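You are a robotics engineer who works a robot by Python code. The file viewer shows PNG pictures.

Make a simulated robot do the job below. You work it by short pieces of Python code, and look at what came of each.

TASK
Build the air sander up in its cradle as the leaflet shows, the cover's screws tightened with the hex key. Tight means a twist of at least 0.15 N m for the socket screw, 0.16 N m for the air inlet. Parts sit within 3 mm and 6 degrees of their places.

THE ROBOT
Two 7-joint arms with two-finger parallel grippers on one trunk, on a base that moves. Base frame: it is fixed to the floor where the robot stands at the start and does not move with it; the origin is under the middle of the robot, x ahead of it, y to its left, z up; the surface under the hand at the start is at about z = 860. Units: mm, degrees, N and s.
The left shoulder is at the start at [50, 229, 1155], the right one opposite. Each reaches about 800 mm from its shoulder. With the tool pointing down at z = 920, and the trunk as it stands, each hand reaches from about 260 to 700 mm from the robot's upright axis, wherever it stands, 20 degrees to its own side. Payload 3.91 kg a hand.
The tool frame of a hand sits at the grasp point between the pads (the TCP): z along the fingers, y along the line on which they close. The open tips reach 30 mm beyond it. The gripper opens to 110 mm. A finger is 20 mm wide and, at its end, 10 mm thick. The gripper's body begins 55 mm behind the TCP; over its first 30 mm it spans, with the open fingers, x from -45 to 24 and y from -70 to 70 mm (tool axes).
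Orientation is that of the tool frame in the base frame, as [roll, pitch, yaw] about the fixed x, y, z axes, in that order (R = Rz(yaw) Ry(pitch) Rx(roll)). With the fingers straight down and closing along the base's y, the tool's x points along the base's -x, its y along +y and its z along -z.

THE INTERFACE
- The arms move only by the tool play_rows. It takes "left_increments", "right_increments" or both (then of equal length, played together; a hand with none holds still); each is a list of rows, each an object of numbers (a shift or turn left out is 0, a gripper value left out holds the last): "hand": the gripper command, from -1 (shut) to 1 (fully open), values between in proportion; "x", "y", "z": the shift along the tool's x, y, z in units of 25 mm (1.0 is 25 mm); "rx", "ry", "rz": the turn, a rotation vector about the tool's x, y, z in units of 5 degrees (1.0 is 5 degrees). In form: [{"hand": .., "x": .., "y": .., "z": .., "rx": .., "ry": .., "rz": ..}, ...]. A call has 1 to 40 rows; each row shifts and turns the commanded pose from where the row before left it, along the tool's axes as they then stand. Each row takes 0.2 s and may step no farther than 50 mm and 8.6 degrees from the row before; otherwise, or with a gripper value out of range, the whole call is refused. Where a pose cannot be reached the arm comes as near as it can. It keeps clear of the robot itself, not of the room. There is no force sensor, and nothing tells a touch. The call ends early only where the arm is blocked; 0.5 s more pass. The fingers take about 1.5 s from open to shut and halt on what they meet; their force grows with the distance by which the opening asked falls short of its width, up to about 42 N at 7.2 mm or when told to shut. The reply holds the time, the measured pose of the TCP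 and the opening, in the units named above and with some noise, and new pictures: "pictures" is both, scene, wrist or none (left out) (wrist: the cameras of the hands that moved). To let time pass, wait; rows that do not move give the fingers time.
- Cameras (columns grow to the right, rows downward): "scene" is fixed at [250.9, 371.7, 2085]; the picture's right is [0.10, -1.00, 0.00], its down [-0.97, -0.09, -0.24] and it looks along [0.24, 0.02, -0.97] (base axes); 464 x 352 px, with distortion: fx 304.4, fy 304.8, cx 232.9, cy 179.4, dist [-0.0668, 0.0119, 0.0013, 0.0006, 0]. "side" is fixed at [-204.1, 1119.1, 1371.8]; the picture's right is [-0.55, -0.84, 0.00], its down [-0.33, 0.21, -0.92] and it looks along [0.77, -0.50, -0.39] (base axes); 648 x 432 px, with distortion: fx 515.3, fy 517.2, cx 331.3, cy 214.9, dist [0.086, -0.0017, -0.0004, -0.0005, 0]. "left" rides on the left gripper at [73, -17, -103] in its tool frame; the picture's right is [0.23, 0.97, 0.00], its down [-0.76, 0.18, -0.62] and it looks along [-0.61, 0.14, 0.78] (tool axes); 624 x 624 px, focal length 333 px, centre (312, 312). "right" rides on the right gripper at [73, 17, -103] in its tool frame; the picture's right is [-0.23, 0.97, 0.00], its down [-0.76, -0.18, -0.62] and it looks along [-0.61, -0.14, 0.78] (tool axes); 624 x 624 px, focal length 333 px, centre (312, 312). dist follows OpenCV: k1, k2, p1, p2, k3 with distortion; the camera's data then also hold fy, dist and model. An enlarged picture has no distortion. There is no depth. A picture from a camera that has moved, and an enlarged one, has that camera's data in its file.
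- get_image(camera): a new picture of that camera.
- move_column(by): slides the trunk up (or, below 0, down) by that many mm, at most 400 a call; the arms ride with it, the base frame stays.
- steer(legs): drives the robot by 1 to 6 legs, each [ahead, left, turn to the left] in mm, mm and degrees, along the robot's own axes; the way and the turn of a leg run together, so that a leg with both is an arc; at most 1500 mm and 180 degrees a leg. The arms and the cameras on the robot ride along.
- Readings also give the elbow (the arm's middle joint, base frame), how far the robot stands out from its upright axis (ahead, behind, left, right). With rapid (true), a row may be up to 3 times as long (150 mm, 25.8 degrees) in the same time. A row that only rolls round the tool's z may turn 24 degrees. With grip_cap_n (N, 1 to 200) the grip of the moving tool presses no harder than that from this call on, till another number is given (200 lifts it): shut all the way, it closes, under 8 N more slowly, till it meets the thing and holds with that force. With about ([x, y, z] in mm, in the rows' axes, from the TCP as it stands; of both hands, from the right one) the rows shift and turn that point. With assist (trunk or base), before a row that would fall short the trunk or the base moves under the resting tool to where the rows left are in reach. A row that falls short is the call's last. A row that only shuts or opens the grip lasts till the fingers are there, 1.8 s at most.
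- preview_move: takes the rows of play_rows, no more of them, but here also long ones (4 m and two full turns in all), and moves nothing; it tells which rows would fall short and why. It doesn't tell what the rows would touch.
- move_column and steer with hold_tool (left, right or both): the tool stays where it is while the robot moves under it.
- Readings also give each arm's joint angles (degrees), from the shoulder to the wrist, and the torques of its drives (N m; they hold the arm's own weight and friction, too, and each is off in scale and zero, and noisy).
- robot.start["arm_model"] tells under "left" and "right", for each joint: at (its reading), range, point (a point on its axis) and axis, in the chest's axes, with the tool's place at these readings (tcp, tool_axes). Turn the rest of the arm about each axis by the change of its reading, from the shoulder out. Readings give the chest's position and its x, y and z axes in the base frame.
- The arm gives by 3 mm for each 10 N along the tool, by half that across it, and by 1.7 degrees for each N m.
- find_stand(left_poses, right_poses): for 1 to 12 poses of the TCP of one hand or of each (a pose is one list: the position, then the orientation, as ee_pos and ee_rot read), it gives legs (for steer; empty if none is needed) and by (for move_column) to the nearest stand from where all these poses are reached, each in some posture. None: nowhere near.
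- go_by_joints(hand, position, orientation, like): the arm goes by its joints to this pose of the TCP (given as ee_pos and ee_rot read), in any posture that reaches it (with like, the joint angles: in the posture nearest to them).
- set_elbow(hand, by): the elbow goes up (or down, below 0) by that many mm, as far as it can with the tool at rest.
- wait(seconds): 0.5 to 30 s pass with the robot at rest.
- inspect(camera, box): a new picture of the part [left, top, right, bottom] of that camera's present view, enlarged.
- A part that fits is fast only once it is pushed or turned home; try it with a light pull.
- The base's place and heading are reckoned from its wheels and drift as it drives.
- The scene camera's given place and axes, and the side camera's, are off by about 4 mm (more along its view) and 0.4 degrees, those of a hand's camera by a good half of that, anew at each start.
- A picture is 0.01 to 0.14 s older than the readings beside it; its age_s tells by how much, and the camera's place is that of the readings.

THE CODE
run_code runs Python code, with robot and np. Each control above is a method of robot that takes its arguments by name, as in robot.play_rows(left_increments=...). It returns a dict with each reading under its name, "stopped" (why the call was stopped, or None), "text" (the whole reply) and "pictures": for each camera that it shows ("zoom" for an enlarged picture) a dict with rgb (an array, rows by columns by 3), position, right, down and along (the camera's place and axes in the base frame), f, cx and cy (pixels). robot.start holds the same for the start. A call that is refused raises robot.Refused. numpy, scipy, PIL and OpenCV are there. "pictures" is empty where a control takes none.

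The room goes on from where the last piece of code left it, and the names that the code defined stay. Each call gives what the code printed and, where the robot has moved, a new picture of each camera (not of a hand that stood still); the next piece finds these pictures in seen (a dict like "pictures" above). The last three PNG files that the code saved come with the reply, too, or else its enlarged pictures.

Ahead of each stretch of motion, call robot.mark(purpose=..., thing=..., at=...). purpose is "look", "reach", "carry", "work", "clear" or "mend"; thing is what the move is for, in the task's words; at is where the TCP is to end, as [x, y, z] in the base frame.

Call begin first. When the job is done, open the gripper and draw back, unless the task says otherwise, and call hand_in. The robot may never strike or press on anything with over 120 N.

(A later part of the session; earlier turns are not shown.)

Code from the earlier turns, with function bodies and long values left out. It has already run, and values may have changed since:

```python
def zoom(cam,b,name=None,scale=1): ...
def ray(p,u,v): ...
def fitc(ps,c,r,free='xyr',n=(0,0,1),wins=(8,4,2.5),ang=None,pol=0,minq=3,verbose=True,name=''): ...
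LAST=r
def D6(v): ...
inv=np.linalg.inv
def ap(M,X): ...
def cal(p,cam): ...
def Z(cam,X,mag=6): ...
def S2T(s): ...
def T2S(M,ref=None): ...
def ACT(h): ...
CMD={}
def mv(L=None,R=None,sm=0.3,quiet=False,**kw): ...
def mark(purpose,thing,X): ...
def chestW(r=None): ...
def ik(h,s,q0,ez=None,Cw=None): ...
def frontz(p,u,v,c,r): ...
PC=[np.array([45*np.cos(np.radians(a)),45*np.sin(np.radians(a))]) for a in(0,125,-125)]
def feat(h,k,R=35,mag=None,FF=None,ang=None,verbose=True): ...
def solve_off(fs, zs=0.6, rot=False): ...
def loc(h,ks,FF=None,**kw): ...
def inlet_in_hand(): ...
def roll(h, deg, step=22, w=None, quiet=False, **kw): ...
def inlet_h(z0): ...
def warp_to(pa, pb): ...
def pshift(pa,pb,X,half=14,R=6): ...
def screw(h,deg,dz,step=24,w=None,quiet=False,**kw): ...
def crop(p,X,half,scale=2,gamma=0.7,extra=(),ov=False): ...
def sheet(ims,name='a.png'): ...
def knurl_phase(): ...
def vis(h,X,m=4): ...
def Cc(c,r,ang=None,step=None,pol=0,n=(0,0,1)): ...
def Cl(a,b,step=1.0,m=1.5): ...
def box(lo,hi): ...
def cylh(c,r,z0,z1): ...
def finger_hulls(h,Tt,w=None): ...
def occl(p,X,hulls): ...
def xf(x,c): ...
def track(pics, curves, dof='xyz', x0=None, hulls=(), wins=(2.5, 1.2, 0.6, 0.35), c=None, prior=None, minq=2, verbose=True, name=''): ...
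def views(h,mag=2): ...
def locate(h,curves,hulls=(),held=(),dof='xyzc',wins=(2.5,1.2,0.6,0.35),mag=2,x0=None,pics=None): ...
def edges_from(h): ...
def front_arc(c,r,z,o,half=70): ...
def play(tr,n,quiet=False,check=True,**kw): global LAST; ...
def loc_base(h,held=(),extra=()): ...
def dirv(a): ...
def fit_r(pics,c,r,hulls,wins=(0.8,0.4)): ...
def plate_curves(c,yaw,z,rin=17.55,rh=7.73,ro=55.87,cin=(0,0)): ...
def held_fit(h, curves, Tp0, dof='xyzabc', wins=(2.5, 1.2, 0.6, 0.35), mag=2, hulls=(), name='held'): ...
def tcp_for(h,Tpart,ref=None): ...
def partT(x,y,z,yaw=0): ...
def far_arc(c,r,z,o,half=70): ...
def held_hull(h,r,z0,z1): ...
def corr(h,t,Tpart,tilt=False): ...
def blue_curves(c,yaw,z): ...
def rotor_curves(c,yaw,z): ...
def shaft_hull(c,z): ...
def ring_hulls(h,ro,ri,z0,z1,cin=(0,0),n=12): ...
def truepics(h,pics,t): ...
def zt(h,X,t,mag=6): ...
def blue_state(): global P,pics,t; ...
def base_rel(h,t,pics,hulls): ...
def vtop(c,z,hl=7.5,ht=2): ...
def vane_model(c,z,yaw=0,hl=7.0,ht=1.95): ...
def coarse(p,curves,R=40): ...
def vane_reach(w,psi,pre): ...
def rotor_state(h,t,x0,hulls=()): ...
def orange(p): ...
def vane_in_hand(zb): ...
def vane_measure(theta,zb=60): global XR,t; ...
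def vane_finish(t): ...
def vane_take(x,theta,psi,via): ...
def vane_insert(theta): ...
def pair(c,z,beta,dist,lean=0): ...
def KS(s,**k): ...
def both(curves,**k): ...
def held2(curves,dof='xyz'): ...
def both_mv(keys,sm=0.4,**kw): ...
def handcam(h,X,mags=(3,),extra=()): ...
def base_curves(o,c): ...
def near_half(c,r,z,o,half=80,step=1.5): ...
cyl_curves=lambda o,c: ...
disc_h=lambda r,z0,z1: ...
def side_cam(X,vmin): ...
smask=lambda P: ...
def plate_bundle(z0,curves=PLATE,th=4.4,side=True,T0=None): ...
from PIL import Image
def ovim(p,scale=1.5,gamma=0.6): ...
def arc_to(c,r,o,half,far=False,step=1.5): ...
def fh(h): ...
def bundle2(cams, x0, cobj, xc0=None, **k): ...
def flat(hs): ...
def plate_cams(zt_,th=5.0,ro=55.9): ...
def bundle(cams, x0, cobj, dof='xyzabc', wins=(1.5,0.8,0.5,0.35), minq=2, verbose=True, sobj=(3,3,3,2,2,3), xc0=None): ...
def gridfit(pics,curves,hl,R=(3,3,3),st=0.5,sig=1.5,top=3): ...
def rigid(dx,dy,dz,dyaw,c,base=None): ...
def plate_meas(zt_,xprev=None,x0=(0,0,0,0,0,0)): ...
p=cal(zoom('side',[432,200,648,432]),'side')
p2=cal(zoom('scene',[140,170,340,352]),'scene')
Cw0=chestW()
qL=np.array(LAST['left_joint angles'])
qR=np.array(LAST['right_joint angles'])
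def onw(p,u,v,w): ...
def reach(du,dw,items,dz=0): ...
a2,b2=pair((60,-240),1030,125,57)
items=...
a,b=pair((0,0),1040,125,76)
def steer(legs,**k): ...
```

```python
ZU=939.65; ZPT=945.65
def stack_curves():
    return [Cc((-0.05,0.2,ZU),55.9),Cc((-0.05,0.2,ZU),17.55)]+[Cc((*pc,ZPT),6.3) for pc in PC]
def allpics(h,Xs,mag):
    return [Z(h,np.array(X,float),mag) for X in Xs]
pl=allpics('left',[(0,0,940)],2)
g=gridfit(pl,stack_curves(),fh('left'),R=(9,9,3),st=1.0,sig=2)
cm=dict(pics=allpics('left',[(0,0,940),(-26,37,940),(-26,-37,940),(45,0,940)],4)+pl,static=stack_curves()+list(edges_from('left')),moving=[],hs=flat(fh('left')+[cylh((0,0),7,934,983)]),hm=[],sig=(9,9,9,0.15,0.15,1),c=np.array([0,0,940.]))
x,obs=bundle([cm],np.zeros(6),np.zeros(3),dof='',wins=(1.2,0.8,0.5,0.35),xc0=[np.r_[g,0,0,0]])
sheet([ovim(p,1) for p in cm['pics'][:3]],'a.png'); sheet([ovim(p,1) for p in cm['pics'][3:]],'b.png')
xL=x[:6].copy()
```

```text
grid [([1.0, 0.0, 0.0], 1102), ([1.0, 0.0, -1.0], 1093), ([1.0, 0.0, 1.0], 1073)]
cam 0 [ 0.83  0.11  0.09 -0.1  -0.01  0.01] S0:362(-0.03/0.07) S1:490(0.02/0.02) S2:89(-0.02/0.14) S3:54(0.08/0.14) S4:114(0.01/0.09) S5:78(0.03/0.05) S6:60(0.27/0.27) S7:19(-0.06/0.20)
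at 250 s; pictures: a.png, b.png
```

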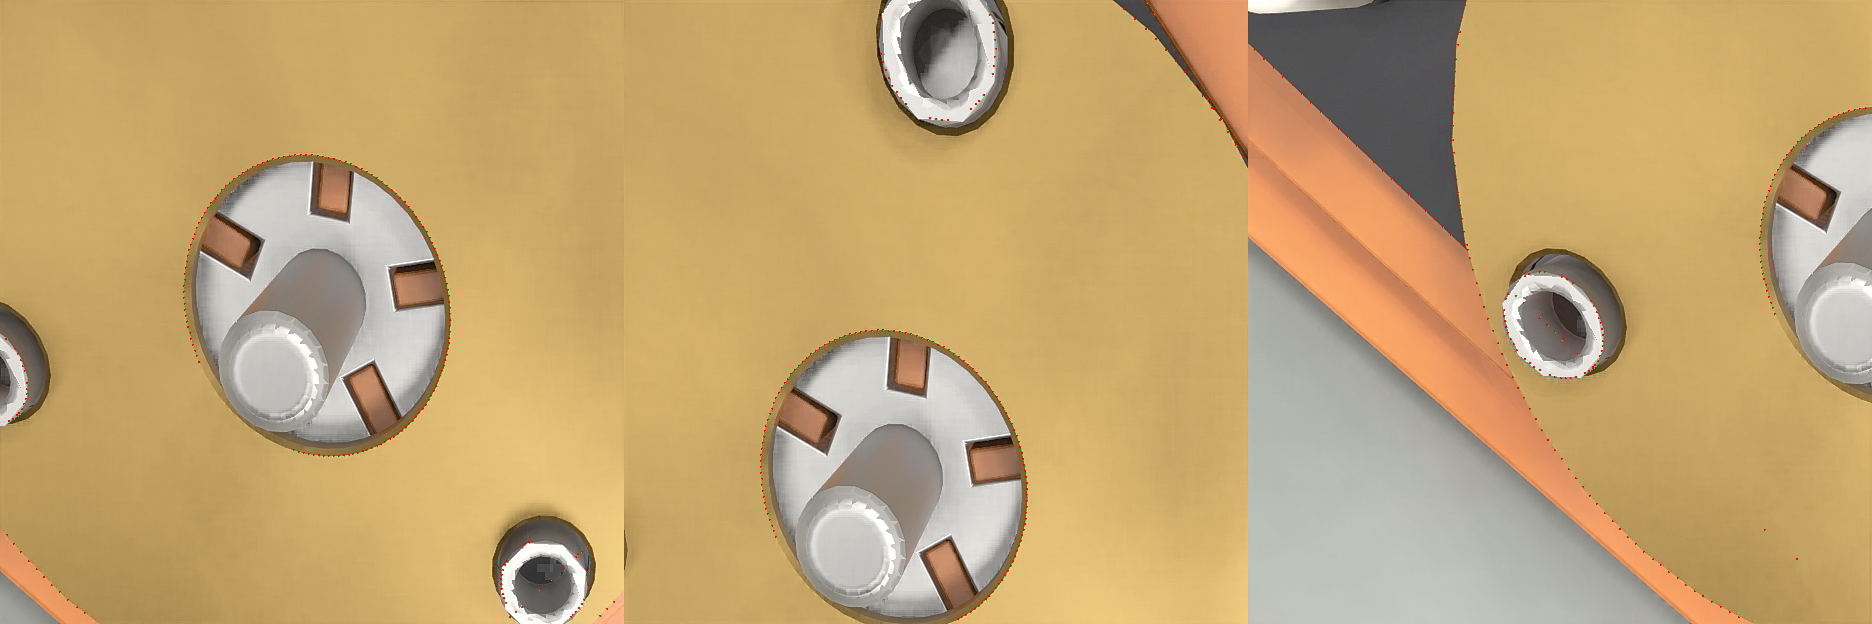

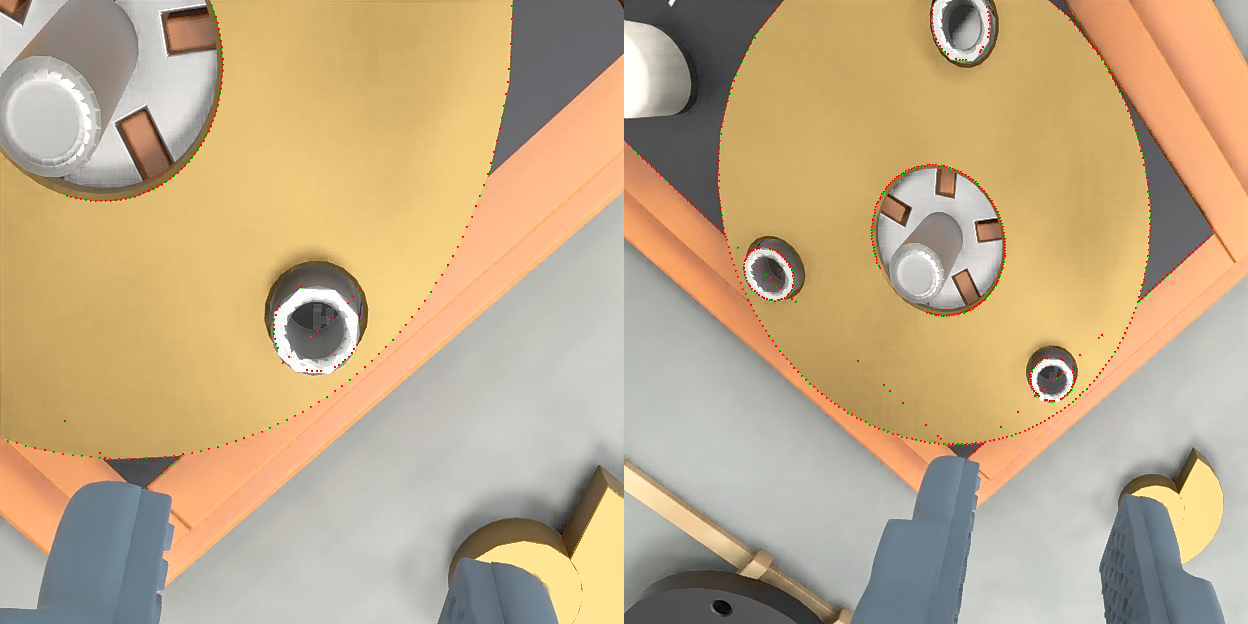

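```python
def movepics(pics,xc,c):
    M=inv(xf(np.array(xc,float),c)); out=[]
    for p in pics:
        q=dict(p); q['position']=ap(M,np.array(p['position'])[None])[0]
        for key in ('right','down','along'): q[key]=M[:3,:3]@np.array(p[key])
        q['ov']=[]; out.append(q)
    return out
pl=movepics([Z('left',np.array([0,0,982.]),6)],xL,np.array([0,0,940.]))
psd=movepics([Z('side',np.array([0,0,960.]),6)],[0.26,-0.37,-0.57,0,0.1,-0.05],np.array([0,0,935.]))
prr=[Z('right',np.array([60,-240,883.]),2),Z('right',np.array([60,-240,883.]),6),Z('right',np.array([34,-203,883.]),6)]
sheet([ovim(p,1,0.45) for p in prr],'a.png')
sheet([ovim(pl[0],1.2,1),ovim(psd[0],1.8,0.7)],'b.png')
ovim(Z('side',np.array([60,-240,883.]),6),2,0.45).save('c.png')
```

```text
at 250 s; pictures: a.png, b.png, c.png
```

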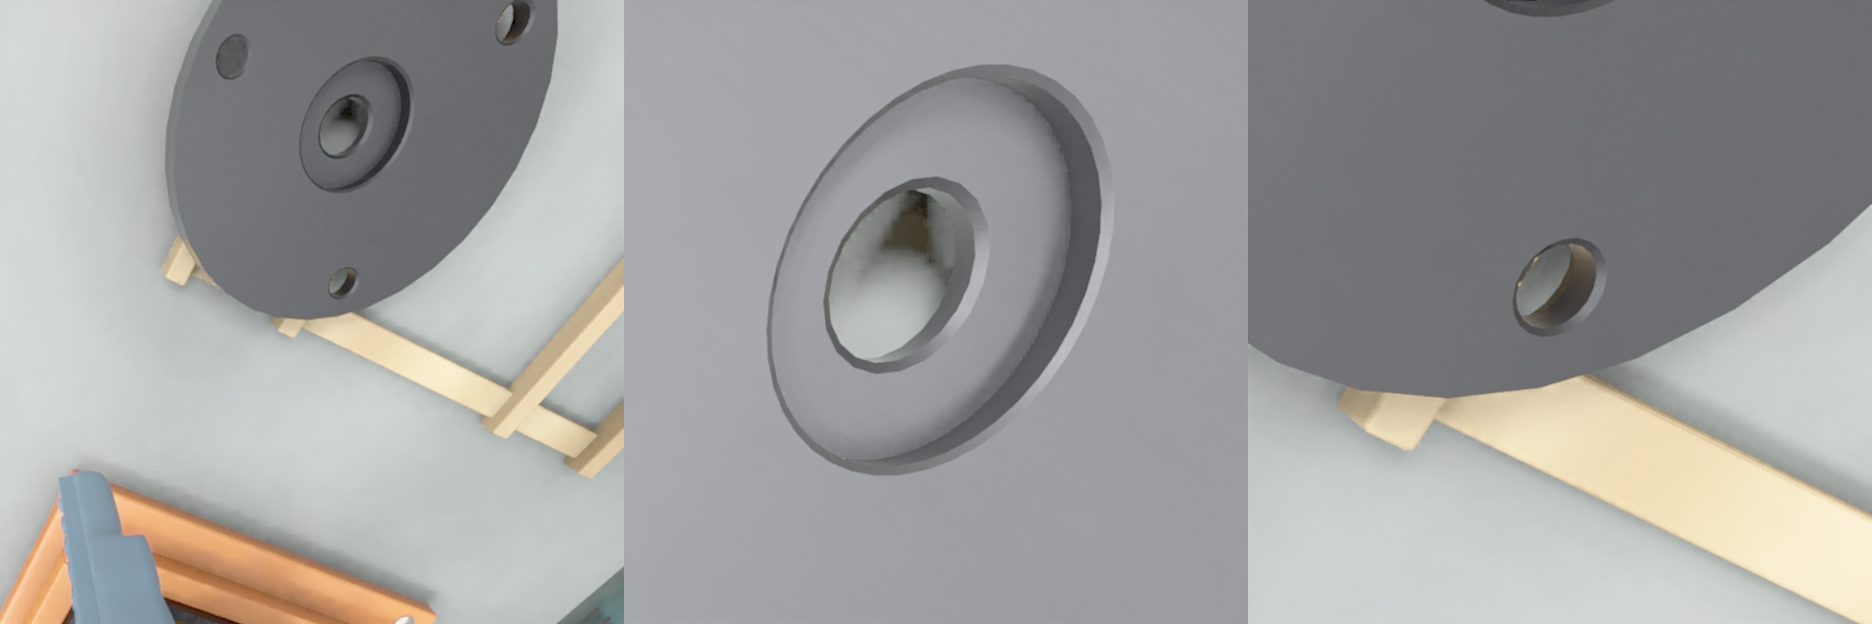

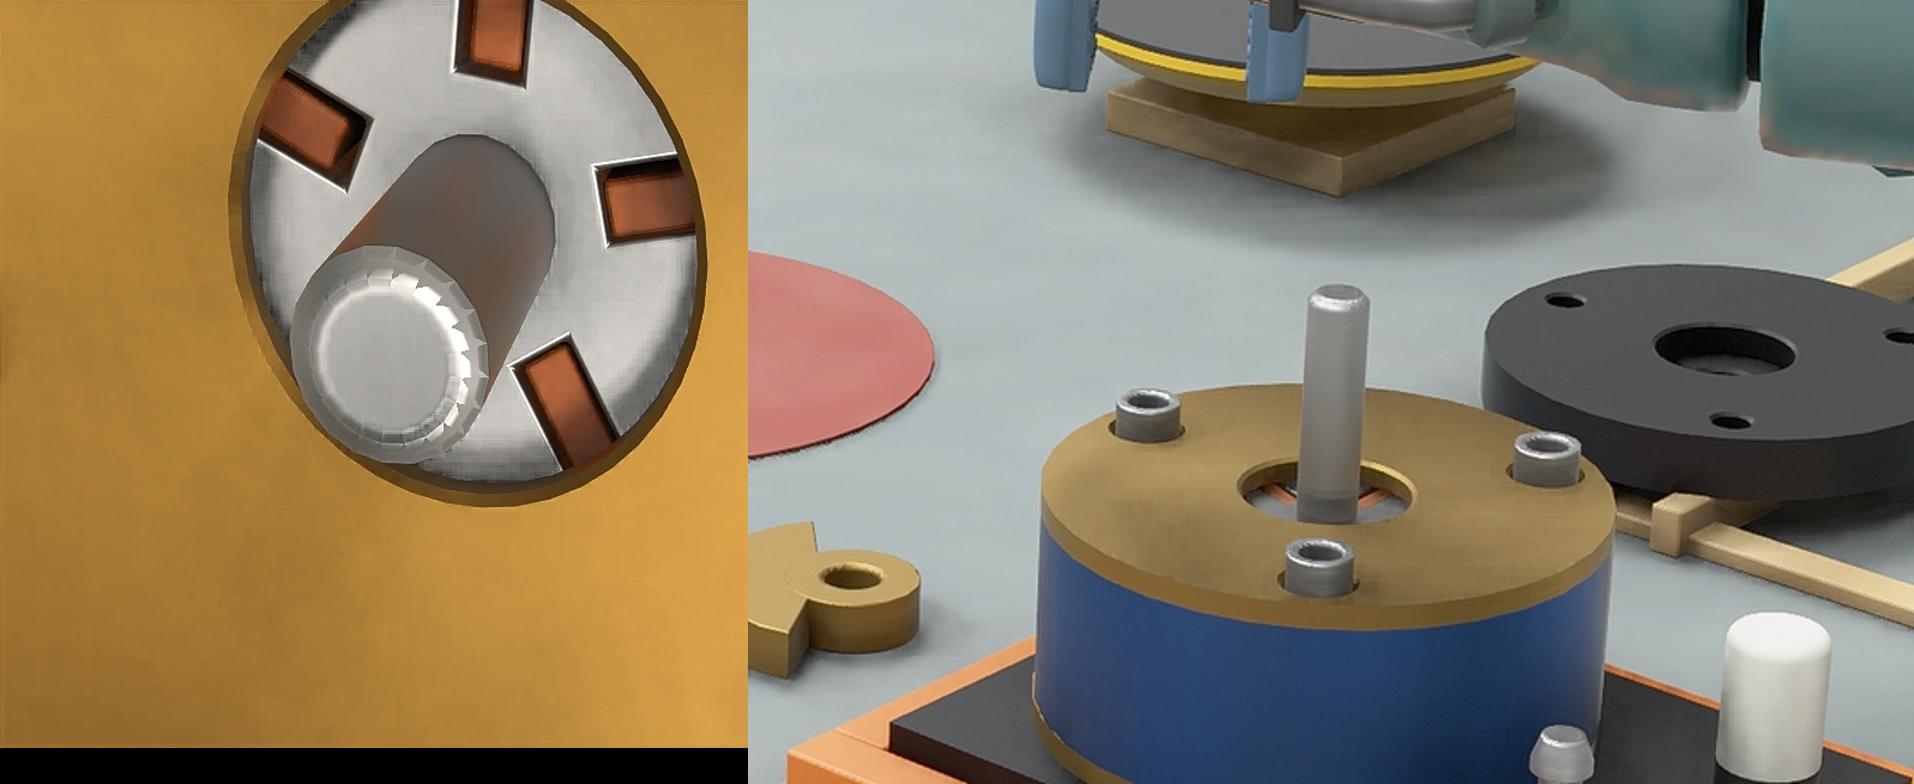

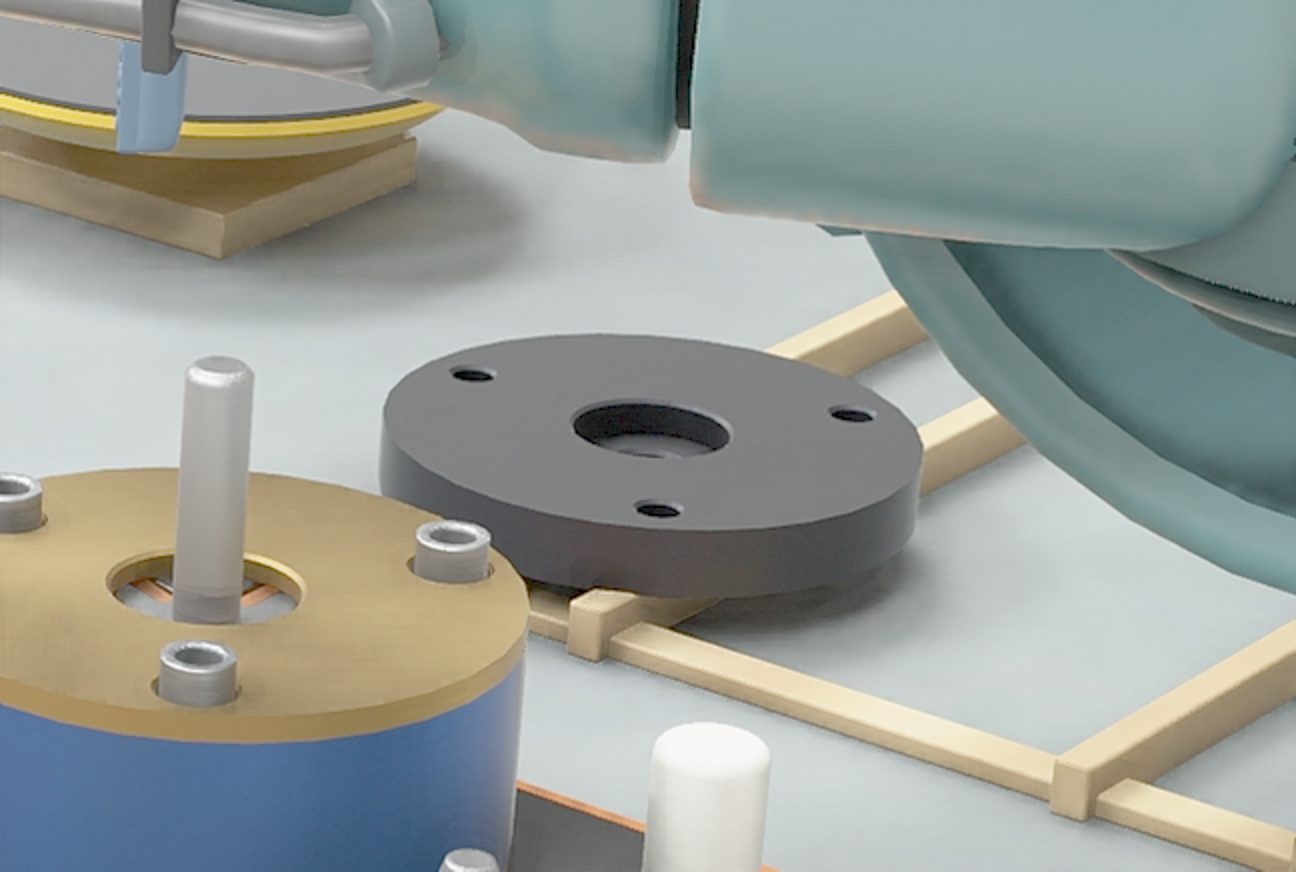

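```python
def cover_curves(c,z,o,yaw=0,th=14,full=True):
    c=np.array(c[:2],float)
    cs=[Cc((*c,z),55.9),arc_to((*c,z-th),55.9,o,55),Cc((*c,z),17.2)]
    for a in (0,125,-125): cs.append(Cc((*(c+45*dirv(a+yaw)[:2]),z),5.1))
    return cs
pr=[Z('right',np.array([60,-240,883.]),2)]+[Z('right',np.array([*(np.array([60,-240])+pc*0.8),883.]),5) for pc in PC]
o=pr[0]['position']
g=gridfit(pr[:1],cover_curves((60,-240),884,o),[],R=(3,3,3),st=0.5)
ps=[Z('side',np.array([60,-240,883.]),6)]
cams=[dict(pics=pr,static=cover_curves((60,-240),884,o),moving=[],hs=[],hm=[],sig=(5,5,5,0.15,0.15,2),c=np.array([60,-240,884.])),
      dict(pics=ps,static=cover_curves((60,-240),884,ps[0]['position']),moving=[],hs=[cylh((0,0),57,890,946)],hm=[],sig=(3,3,3,0.15,0.15,2),c=np.array([60,-240,884.]))]
x,obs=bundle(cams,np.zeros(6),np.zeros(3),dof='',wins=(1.5,0.8,0.5,0.35),xc0=[np.r_[g,0,0,0],None],minq=1)
sheet([ovim(p,1,0.45) for p in pr[1:]],'a.png'); ovim(ps[0],2,0.45).save('b.png')
prc=movepics(pr[1:]+[Z('right',np.array([60,-240,883.]),6)],x[:6],np.array([60,-240,884.]))
for nm,c,r in (('pocket',(60,-240,884),17.2),('pocket in',(60,-240,883),16.3),('hole ch',(60,-240,878),8.6),('hole',(60,-240,877.2),7.7)):
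    try: print(nm); fitc([prc[-1]],np.array(c,float),r,free='xyr',wins=(6,3,2),minq=1)
    except Exception as ex: print(ex)
# shaft top
fitc(pl,np.array([-0.4,0.3,980.5]),5.9,free='xyr',wins=(8,4,2.5))
sheet([ovim(prc[-1],1.3,0.45)],'c.png')
```

```text
grid [([2.5, -2.0, 0.5], 1037), ([2.5, -2.0, -1.0], 1033), ([2.5, -2.0, 0.0], 1032)]
cam 0 [ 2.35 -2.06  0.42  0.03 -0.19 -0.06] S0:309(-0.01/0.08) S1:89(0.13/0.13) S2:365(-0.07/0.07) S3:74(0.12/0.12) S4:66(0.11/0.19) S5:44(0.07/0.09)
cam 1 [ 1.04 -1.64  0.01 -0.03 -0.18  0.01] S0:229(0.00/0.04) S1:2(0.49/0.49) S2:105(-0.11/0.11) S3:31(-0.05/0.07) S4:36(0.02/0.04) S5:30(-0.02/0.04)
pocket
 c [  59.87 -239.94  884.  ] dia 34.19 n 120 med 0.19 in 1.00
pocket in
 c [  60.12 -239.96  883.  ] dia 33.03 n 82 med 0.30 in 0.83
hole ch
 c [  60.7  -239.71  878.  ] dia 16.72 n 120 med 0.25 in 0.99
hole
 c [  60.1  -239.94  877.2 ] dia 16.27 n 69 med 0.38 in 0.84
 c [ -0.56   0.33 980.5 ] dia 11.65 n 66 med 0.58 in 0.62
at 250 s; pictures: a.png, b.png, c.png
```

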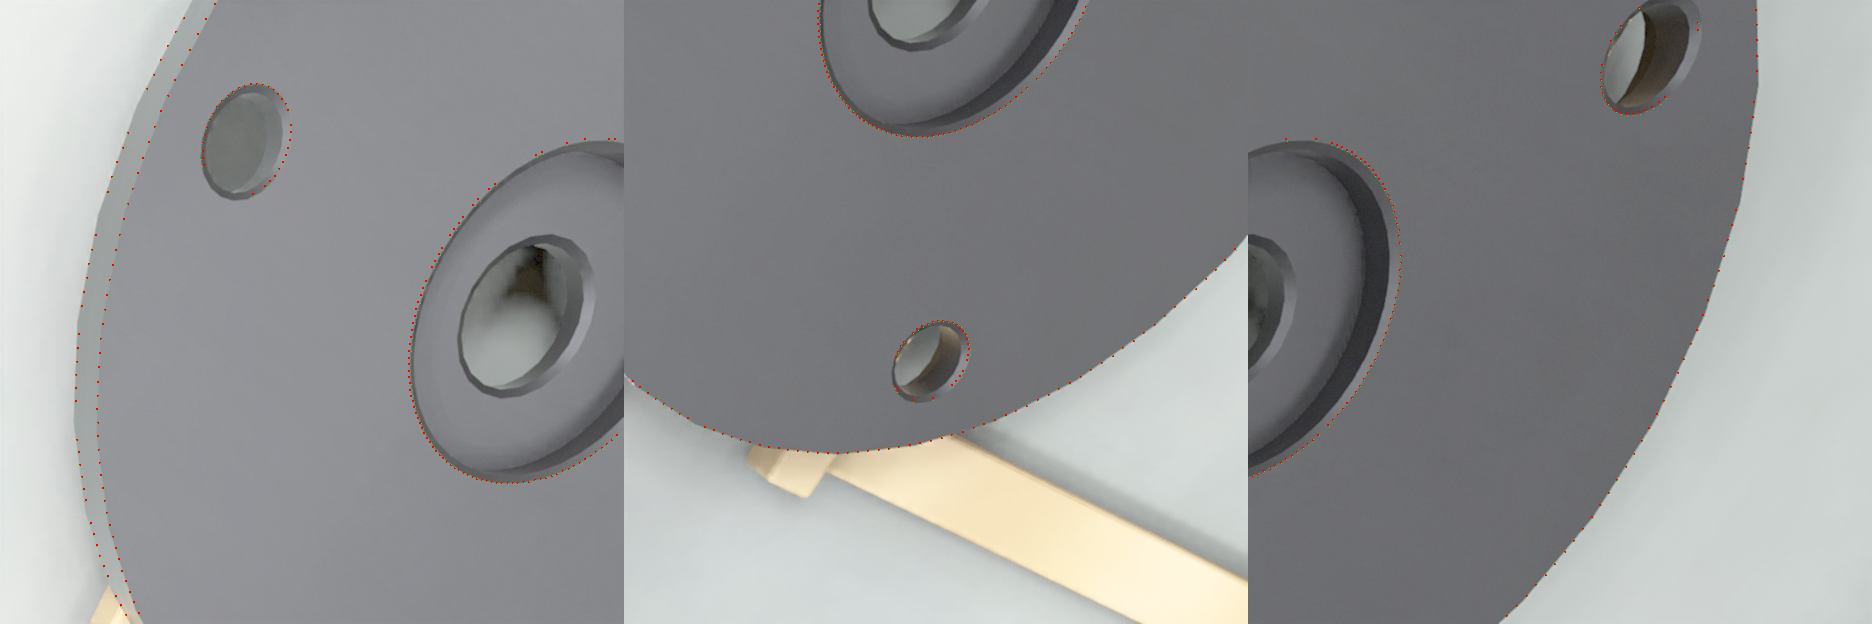

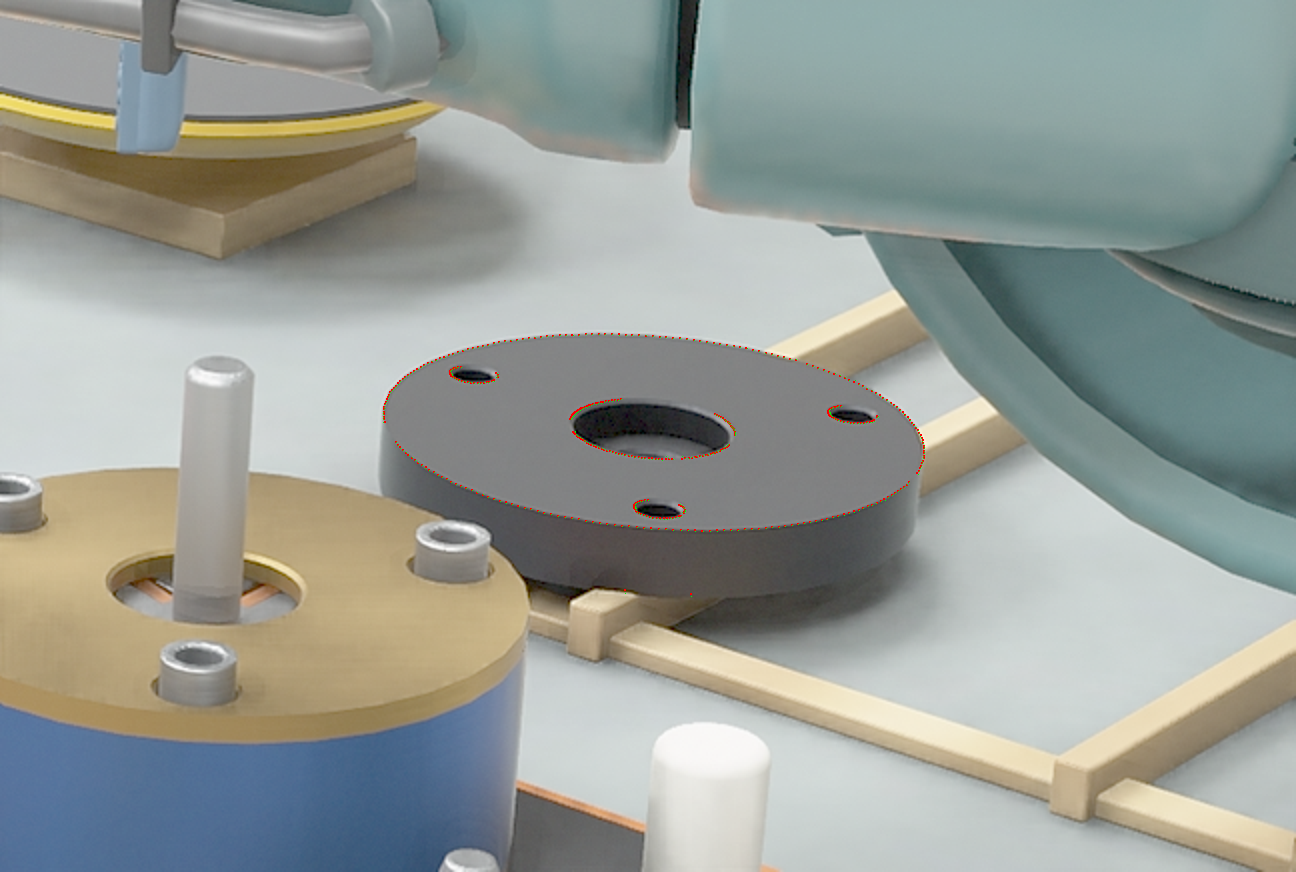

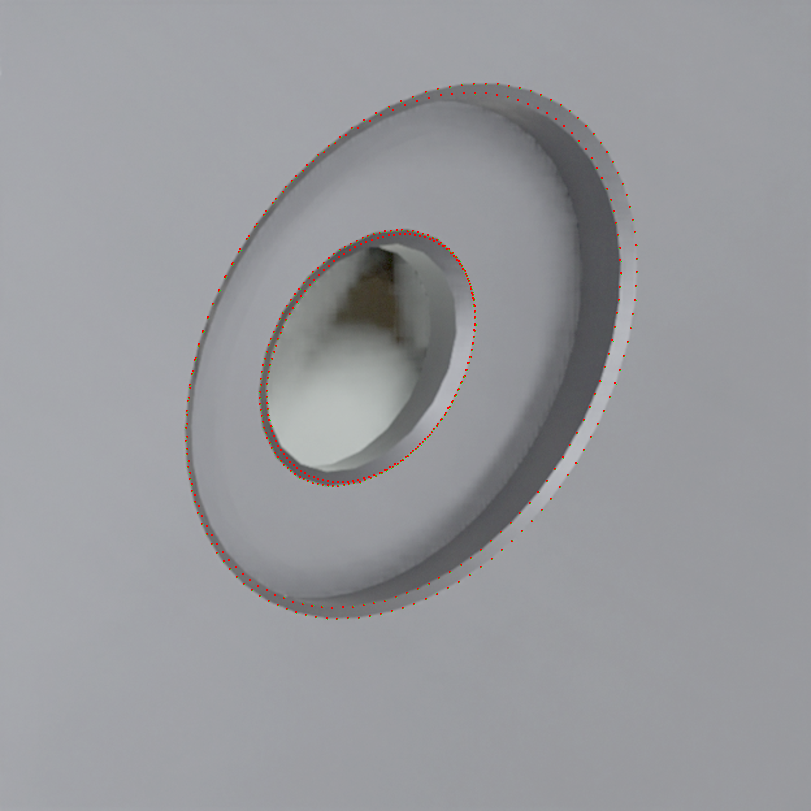

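```python
CC=np.array([61.2,-241.5])
a1,b1=pair(CC+np.array([5,40]),1025,125,74); a,b=pair(CC,922,125,70)
mark('reach','cover',a[:3])
mv(L=[KS(a1,v=220),KS(a,v=150,hold=0.3)],R=[KS(b1,v=220),KS(b,v=150,hold=0.3)],sm=0.4) if False else None
both_mv([(a1,b1),(a,b)]) if False else None
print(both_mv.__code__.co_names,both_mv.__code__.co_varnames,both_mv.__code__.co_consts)
```

```text
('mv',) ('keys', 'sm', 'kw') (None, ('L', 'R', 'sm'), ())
at 250 s; pictures: none, as the robot has not moved
```

```python
def KT(prev,s,T,**k):
    s=np.array(s,float); d=np.linalg.norm(s[:3]-prev[:3]); an=np.abs(s[3:]-prev[3:]).max()
    return KS(s,v=max(d,1e-3)/T,om=max(np.linalg.norm(s[3:]-prev[3:]),1e-3)/T,**k)
def mv2(keys,sm=0.4,**kw):
    L=[];R=[];pl_,pr_=CMD['left'].copy(),CMD['right'].copy()
    for k in keys:
        a,b,T=k[:3]; o=k[3] if len(k)>3 else {}
        ol={kk:v for kk,v in o.items() if kk in('hold','w')}; orr=dict(ol)
        if 'wl' in o: ol['w']=o['wl']
        if 'wr' in o: orr['w']=o['wr']
        if a is not None: L.append(KT(pl_,a,T,**ol)); pl_=np.array(a,float)
        if b is not None: R.append(KT(pr_,b,T,**orr)); pr_=np.array(b,float)
    return mv(L=L or None,R=R or None,sm=sm,**kw)
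mv2([(a1,b1,0.9),(a,b,0.9,dict(hold=0.3))])
def cover_rel(h,c,z,mag=3,extra_h=()):
    s=1 if h=='left' else -1; c=np.array(c[:2],float); sd=dirv(35)[:2]; e=dirv(125)[:2]
    pics=[Z(h,np.array([*(c+s*40*e),z-5]),mag)]+[Z(h,np.array([*(c+s*15*e+k*42*sd),z-5]),mag) for k in (-1,1)]
    o=pics[0]['position']; cs=cover_curves(c,z,o); hl=flat(fh(h)+list(extra_h))
    g=gridfit(pics,cs,hl,R=(3.5,3.5,3.5),st=0.5,top=1)
    cm=dict(pics=pics,static=cs,moving=[],hs=hl,hm=[],sig=(5,5,5,0.2,0.2,2),c=np.array([*c,z]))
    x,obs=bundle([cm],np.zeros(6),np.zeros(3),dof='',wins=(0.9,0.6,0.4,0.3),xc0=[np.r_[g,0,0,0]],minq=1)
    a=ACT(h); t=T2S(inv(xf(x[:6],cm['c']))@S2T(a),ref=a); print(h,'true',t.round(2),'true-cmd',(t-CMD[h]).round(2))
    return t,pics
tL,p1=cover_rel('left',CC,884); tR,p2=cover_rel('right',CC,884)
sheet([ovim(p,1,0.45) for p in p1],'a.png');sheet([ovim(p,1,0.45) for p in p2],'b.png')
```

```text
left t=252.8 act [  19.21 -181.23  923.17  -55.26   -0.05    0.36] err [-1.84  2.93  1.17 -0.26 -0.05  0.36] w 30.0
    q [82.3, -3.5, -91.0, 90.9, -97.9, 89.7, -140.9] tq [12.43, -0.42, 6.41, 0.7, 0.04, 0.05, -0.06] chest z 1160.1
right t=252.8 act [ 102.23 -298.01  919.93 -234.86    0.3    -0.04] err [ 0.88  0.84 -2.07  0.14  0.3  -0.04] w 29.8
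    q [80.9, 52.7, -87.5, 109.1, -96.9, 87.4, 111.4] tq [10.93, -0.12, 6.46, 0.63, -0.1, 0.04, 0.08] chest z 1160.1
grid [([0.0, 2.0, 2.5], 944)]
cam 0 [0.05 2.23 2.81 0.07 0.01 0.46] S0:78(-0.10/0.10) S1:39(0.10/0.10) S2:100(0.00/0.06) S4:138(0.07/0.07)
left true [  19.62 -183.08  920.28  -55.72   -0.11    0.32] true-cmd [-1.43  1.08 -1.72 -0.72 -0.11  0.32]
grid [([1.5, -0.5, 0.0], 599)]
cam 0 [ 0.98  0.18 -0.93 -0.08 -0.03 -0.02] S0:96(-0.03/0.06) S1:7(0.11/0.11) S2:108(0.01/0.08) S5:32(0.05/0.08)
right true [ 101.28 -298.22  920.76 -234.84    0.21   -0.05] true-cmd [-0.07  0.62 -1.24  0.16  0.21 -0.05]
at 253 s; pictures: scene, right, left, side, a.png, b.png
```

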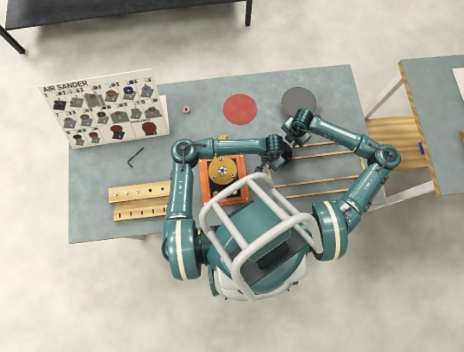

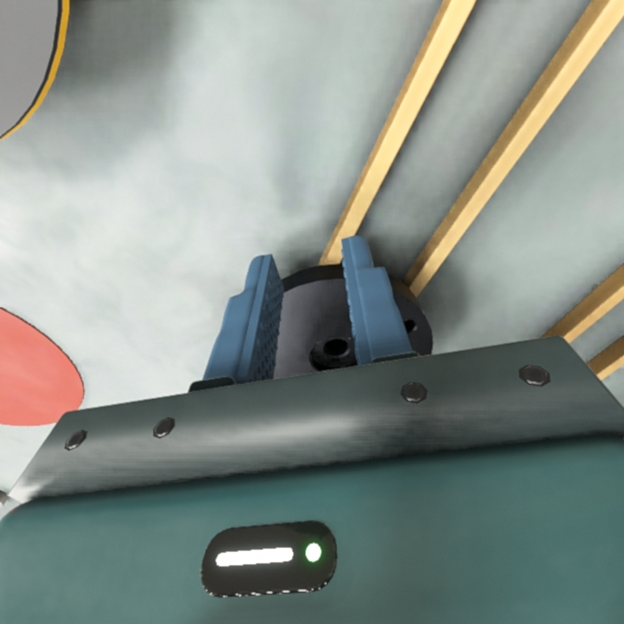

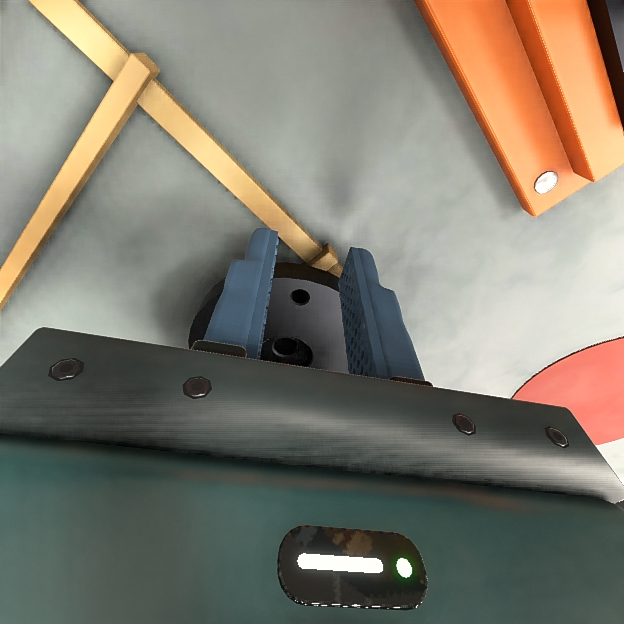

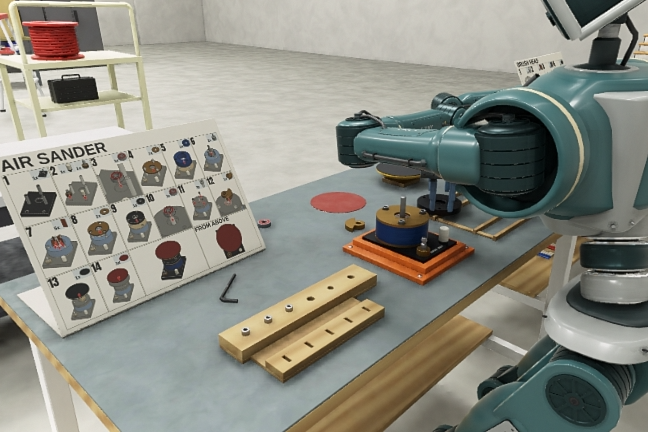

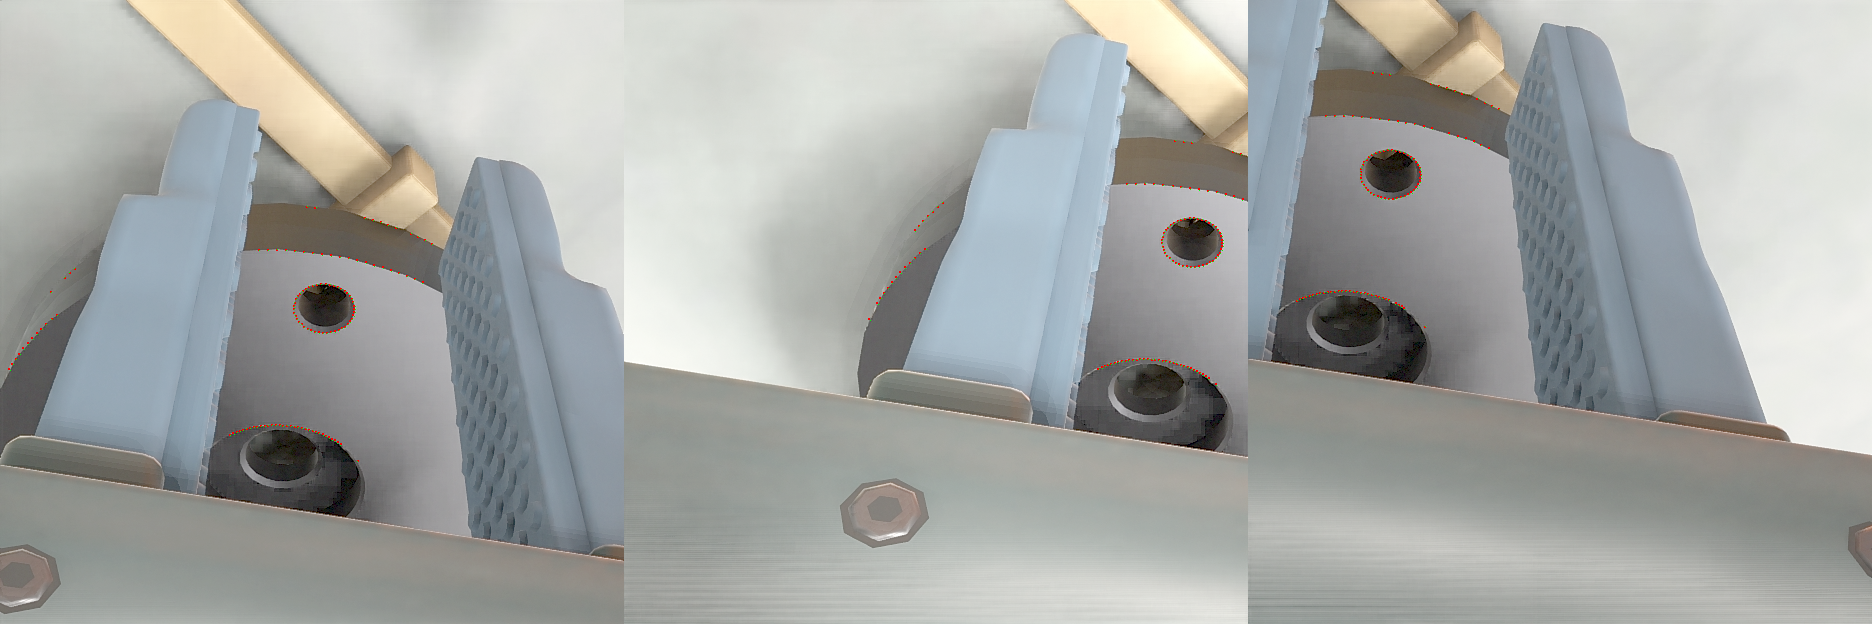

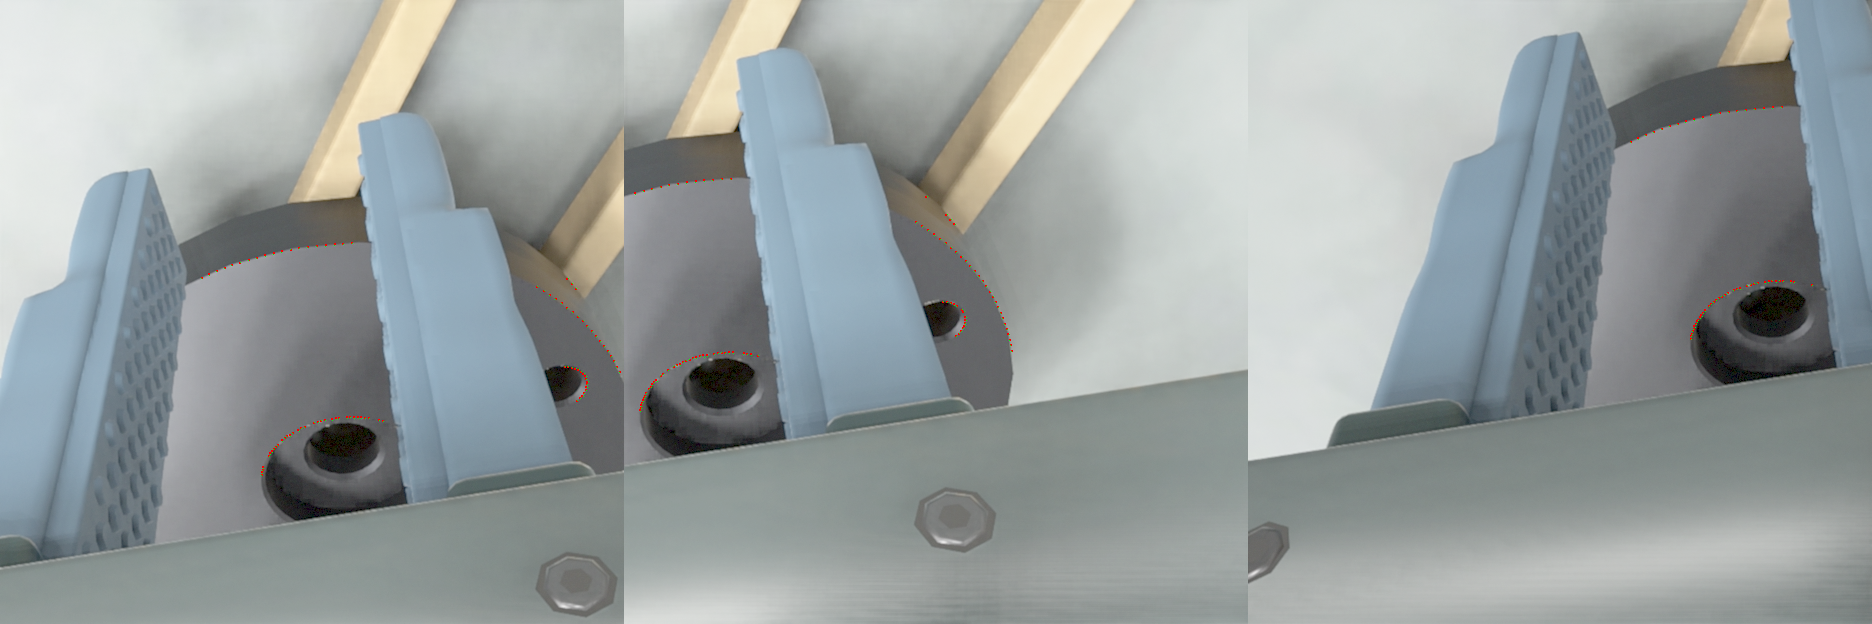

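```python
CMD['left'][:3]=tL[:3]; CMD['right'][:3]=tR[:3]; CMD['left'][3]=-55.5
a,b=pair(CC,904,125,67); a2,b2=pair(CC,904,125,56.6)
mark('reach','cover',a2[:3])
mv2([(a,b,0.6),(a2,b2,0.9,dict(hold=0.2))],sm=0.3)
a3,b3=pair(CC,934,125,56.6)
mark('carry','cover',a3[:3])
mv2([(a3,b3,0.7)],sm=0.3)
tL,p1=cover_rel('left',CC,914); tR,p2=cover_rel('right',CC,914)
sheet([ovim(p1[0],1,0.45),ovim(p2[0],1,0.45)],'a.png'); ovim(Z('side',np.array([60,-240,905.]),6),2,0.45).save('b.png')
```

```text
left t=254.9 act [  22.99 -189.42  905.69  -54.62    1.28    0.32] err [-5.74  5.71  1.69  0.38  1.28  0.32] w 30.1
    q [81.2, -5.7, -92.3, 86.6, -98.2, 89.3, -142.1] tq [14.95, -3.95, 9.55, -1.62, -1.94, -3.09, -0.28] chest z 1158.0
right t=254.9 act [  97.31 -294.49  904.38 -235.53    1.18    0.12] err [ 3.65 -6.63  0.38 -0.53  1.18  0.12] w 29.8
    q [81.3, 52.1, -90.7, 109.9, -98.7, 85.3, 113.9] tq [9.94, -5.56, 7.16, 5.76, 3.27, -1.41, -0.14] chest z 1158.0
left t=256.2 act [  25.59 -190.16  934.12  -54.54    1.26    0.33] err [-3.14  4.97  0.12  0.46  1.26  0.33] w 30.1
    q [83.9, -5.8, -89.8, 87.2, -95.5, 91.9, -141.7] tq [15.73, -3.68, 10.68, -2.14, -2.16, -3.3, -0.24] chest z 1158.0
right t=256.2 act [  98.54 -294.52  933.4  -235.65    1.42    0.08] err [ 4.88 -6.65 -0.6  -0.65  1.42  0.08] w 29.8
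    q [84.1, 52.4, -88.7, 110.9, -95.9, 88.9, 114.2] tq [9.86, -6.65, 7.86, 5.99, 4.01, -1.65, -0.05] chest z 1158.0
grid [([0.5, 1.0, 1.5], 597)]
cam 0 [ 0.66  1.45  1.85  0.   -0.04  1.04] S0:61(-0.03/0.07) S1:63(0.00/0.09) S4:121(0.04/0.04)
left true [  25.85 -190.97  932.29  -55.58    1.27    0.3 ] true-cmd [-2.88  4.17 -1.71 -0.58  1.27  0.3 ]
grid [([1.5, -1.0, 0.0], 313)]
cam 0 [ 3.33 -2.77  4.27 -0.08 -0.04  1.95] S0:50(-0.06/0.08) S1:38(0.11/0.11) S5:13(0.02/0.08)
right true [  93.49 -292.9   929.03 -237.61    1.33    0.07] true-cmd [-0.17 -5.04 -4.97 -2.61  1.33  0.07]
at 256 s; pictures: scene, right, left, side, a.png, b.png
```

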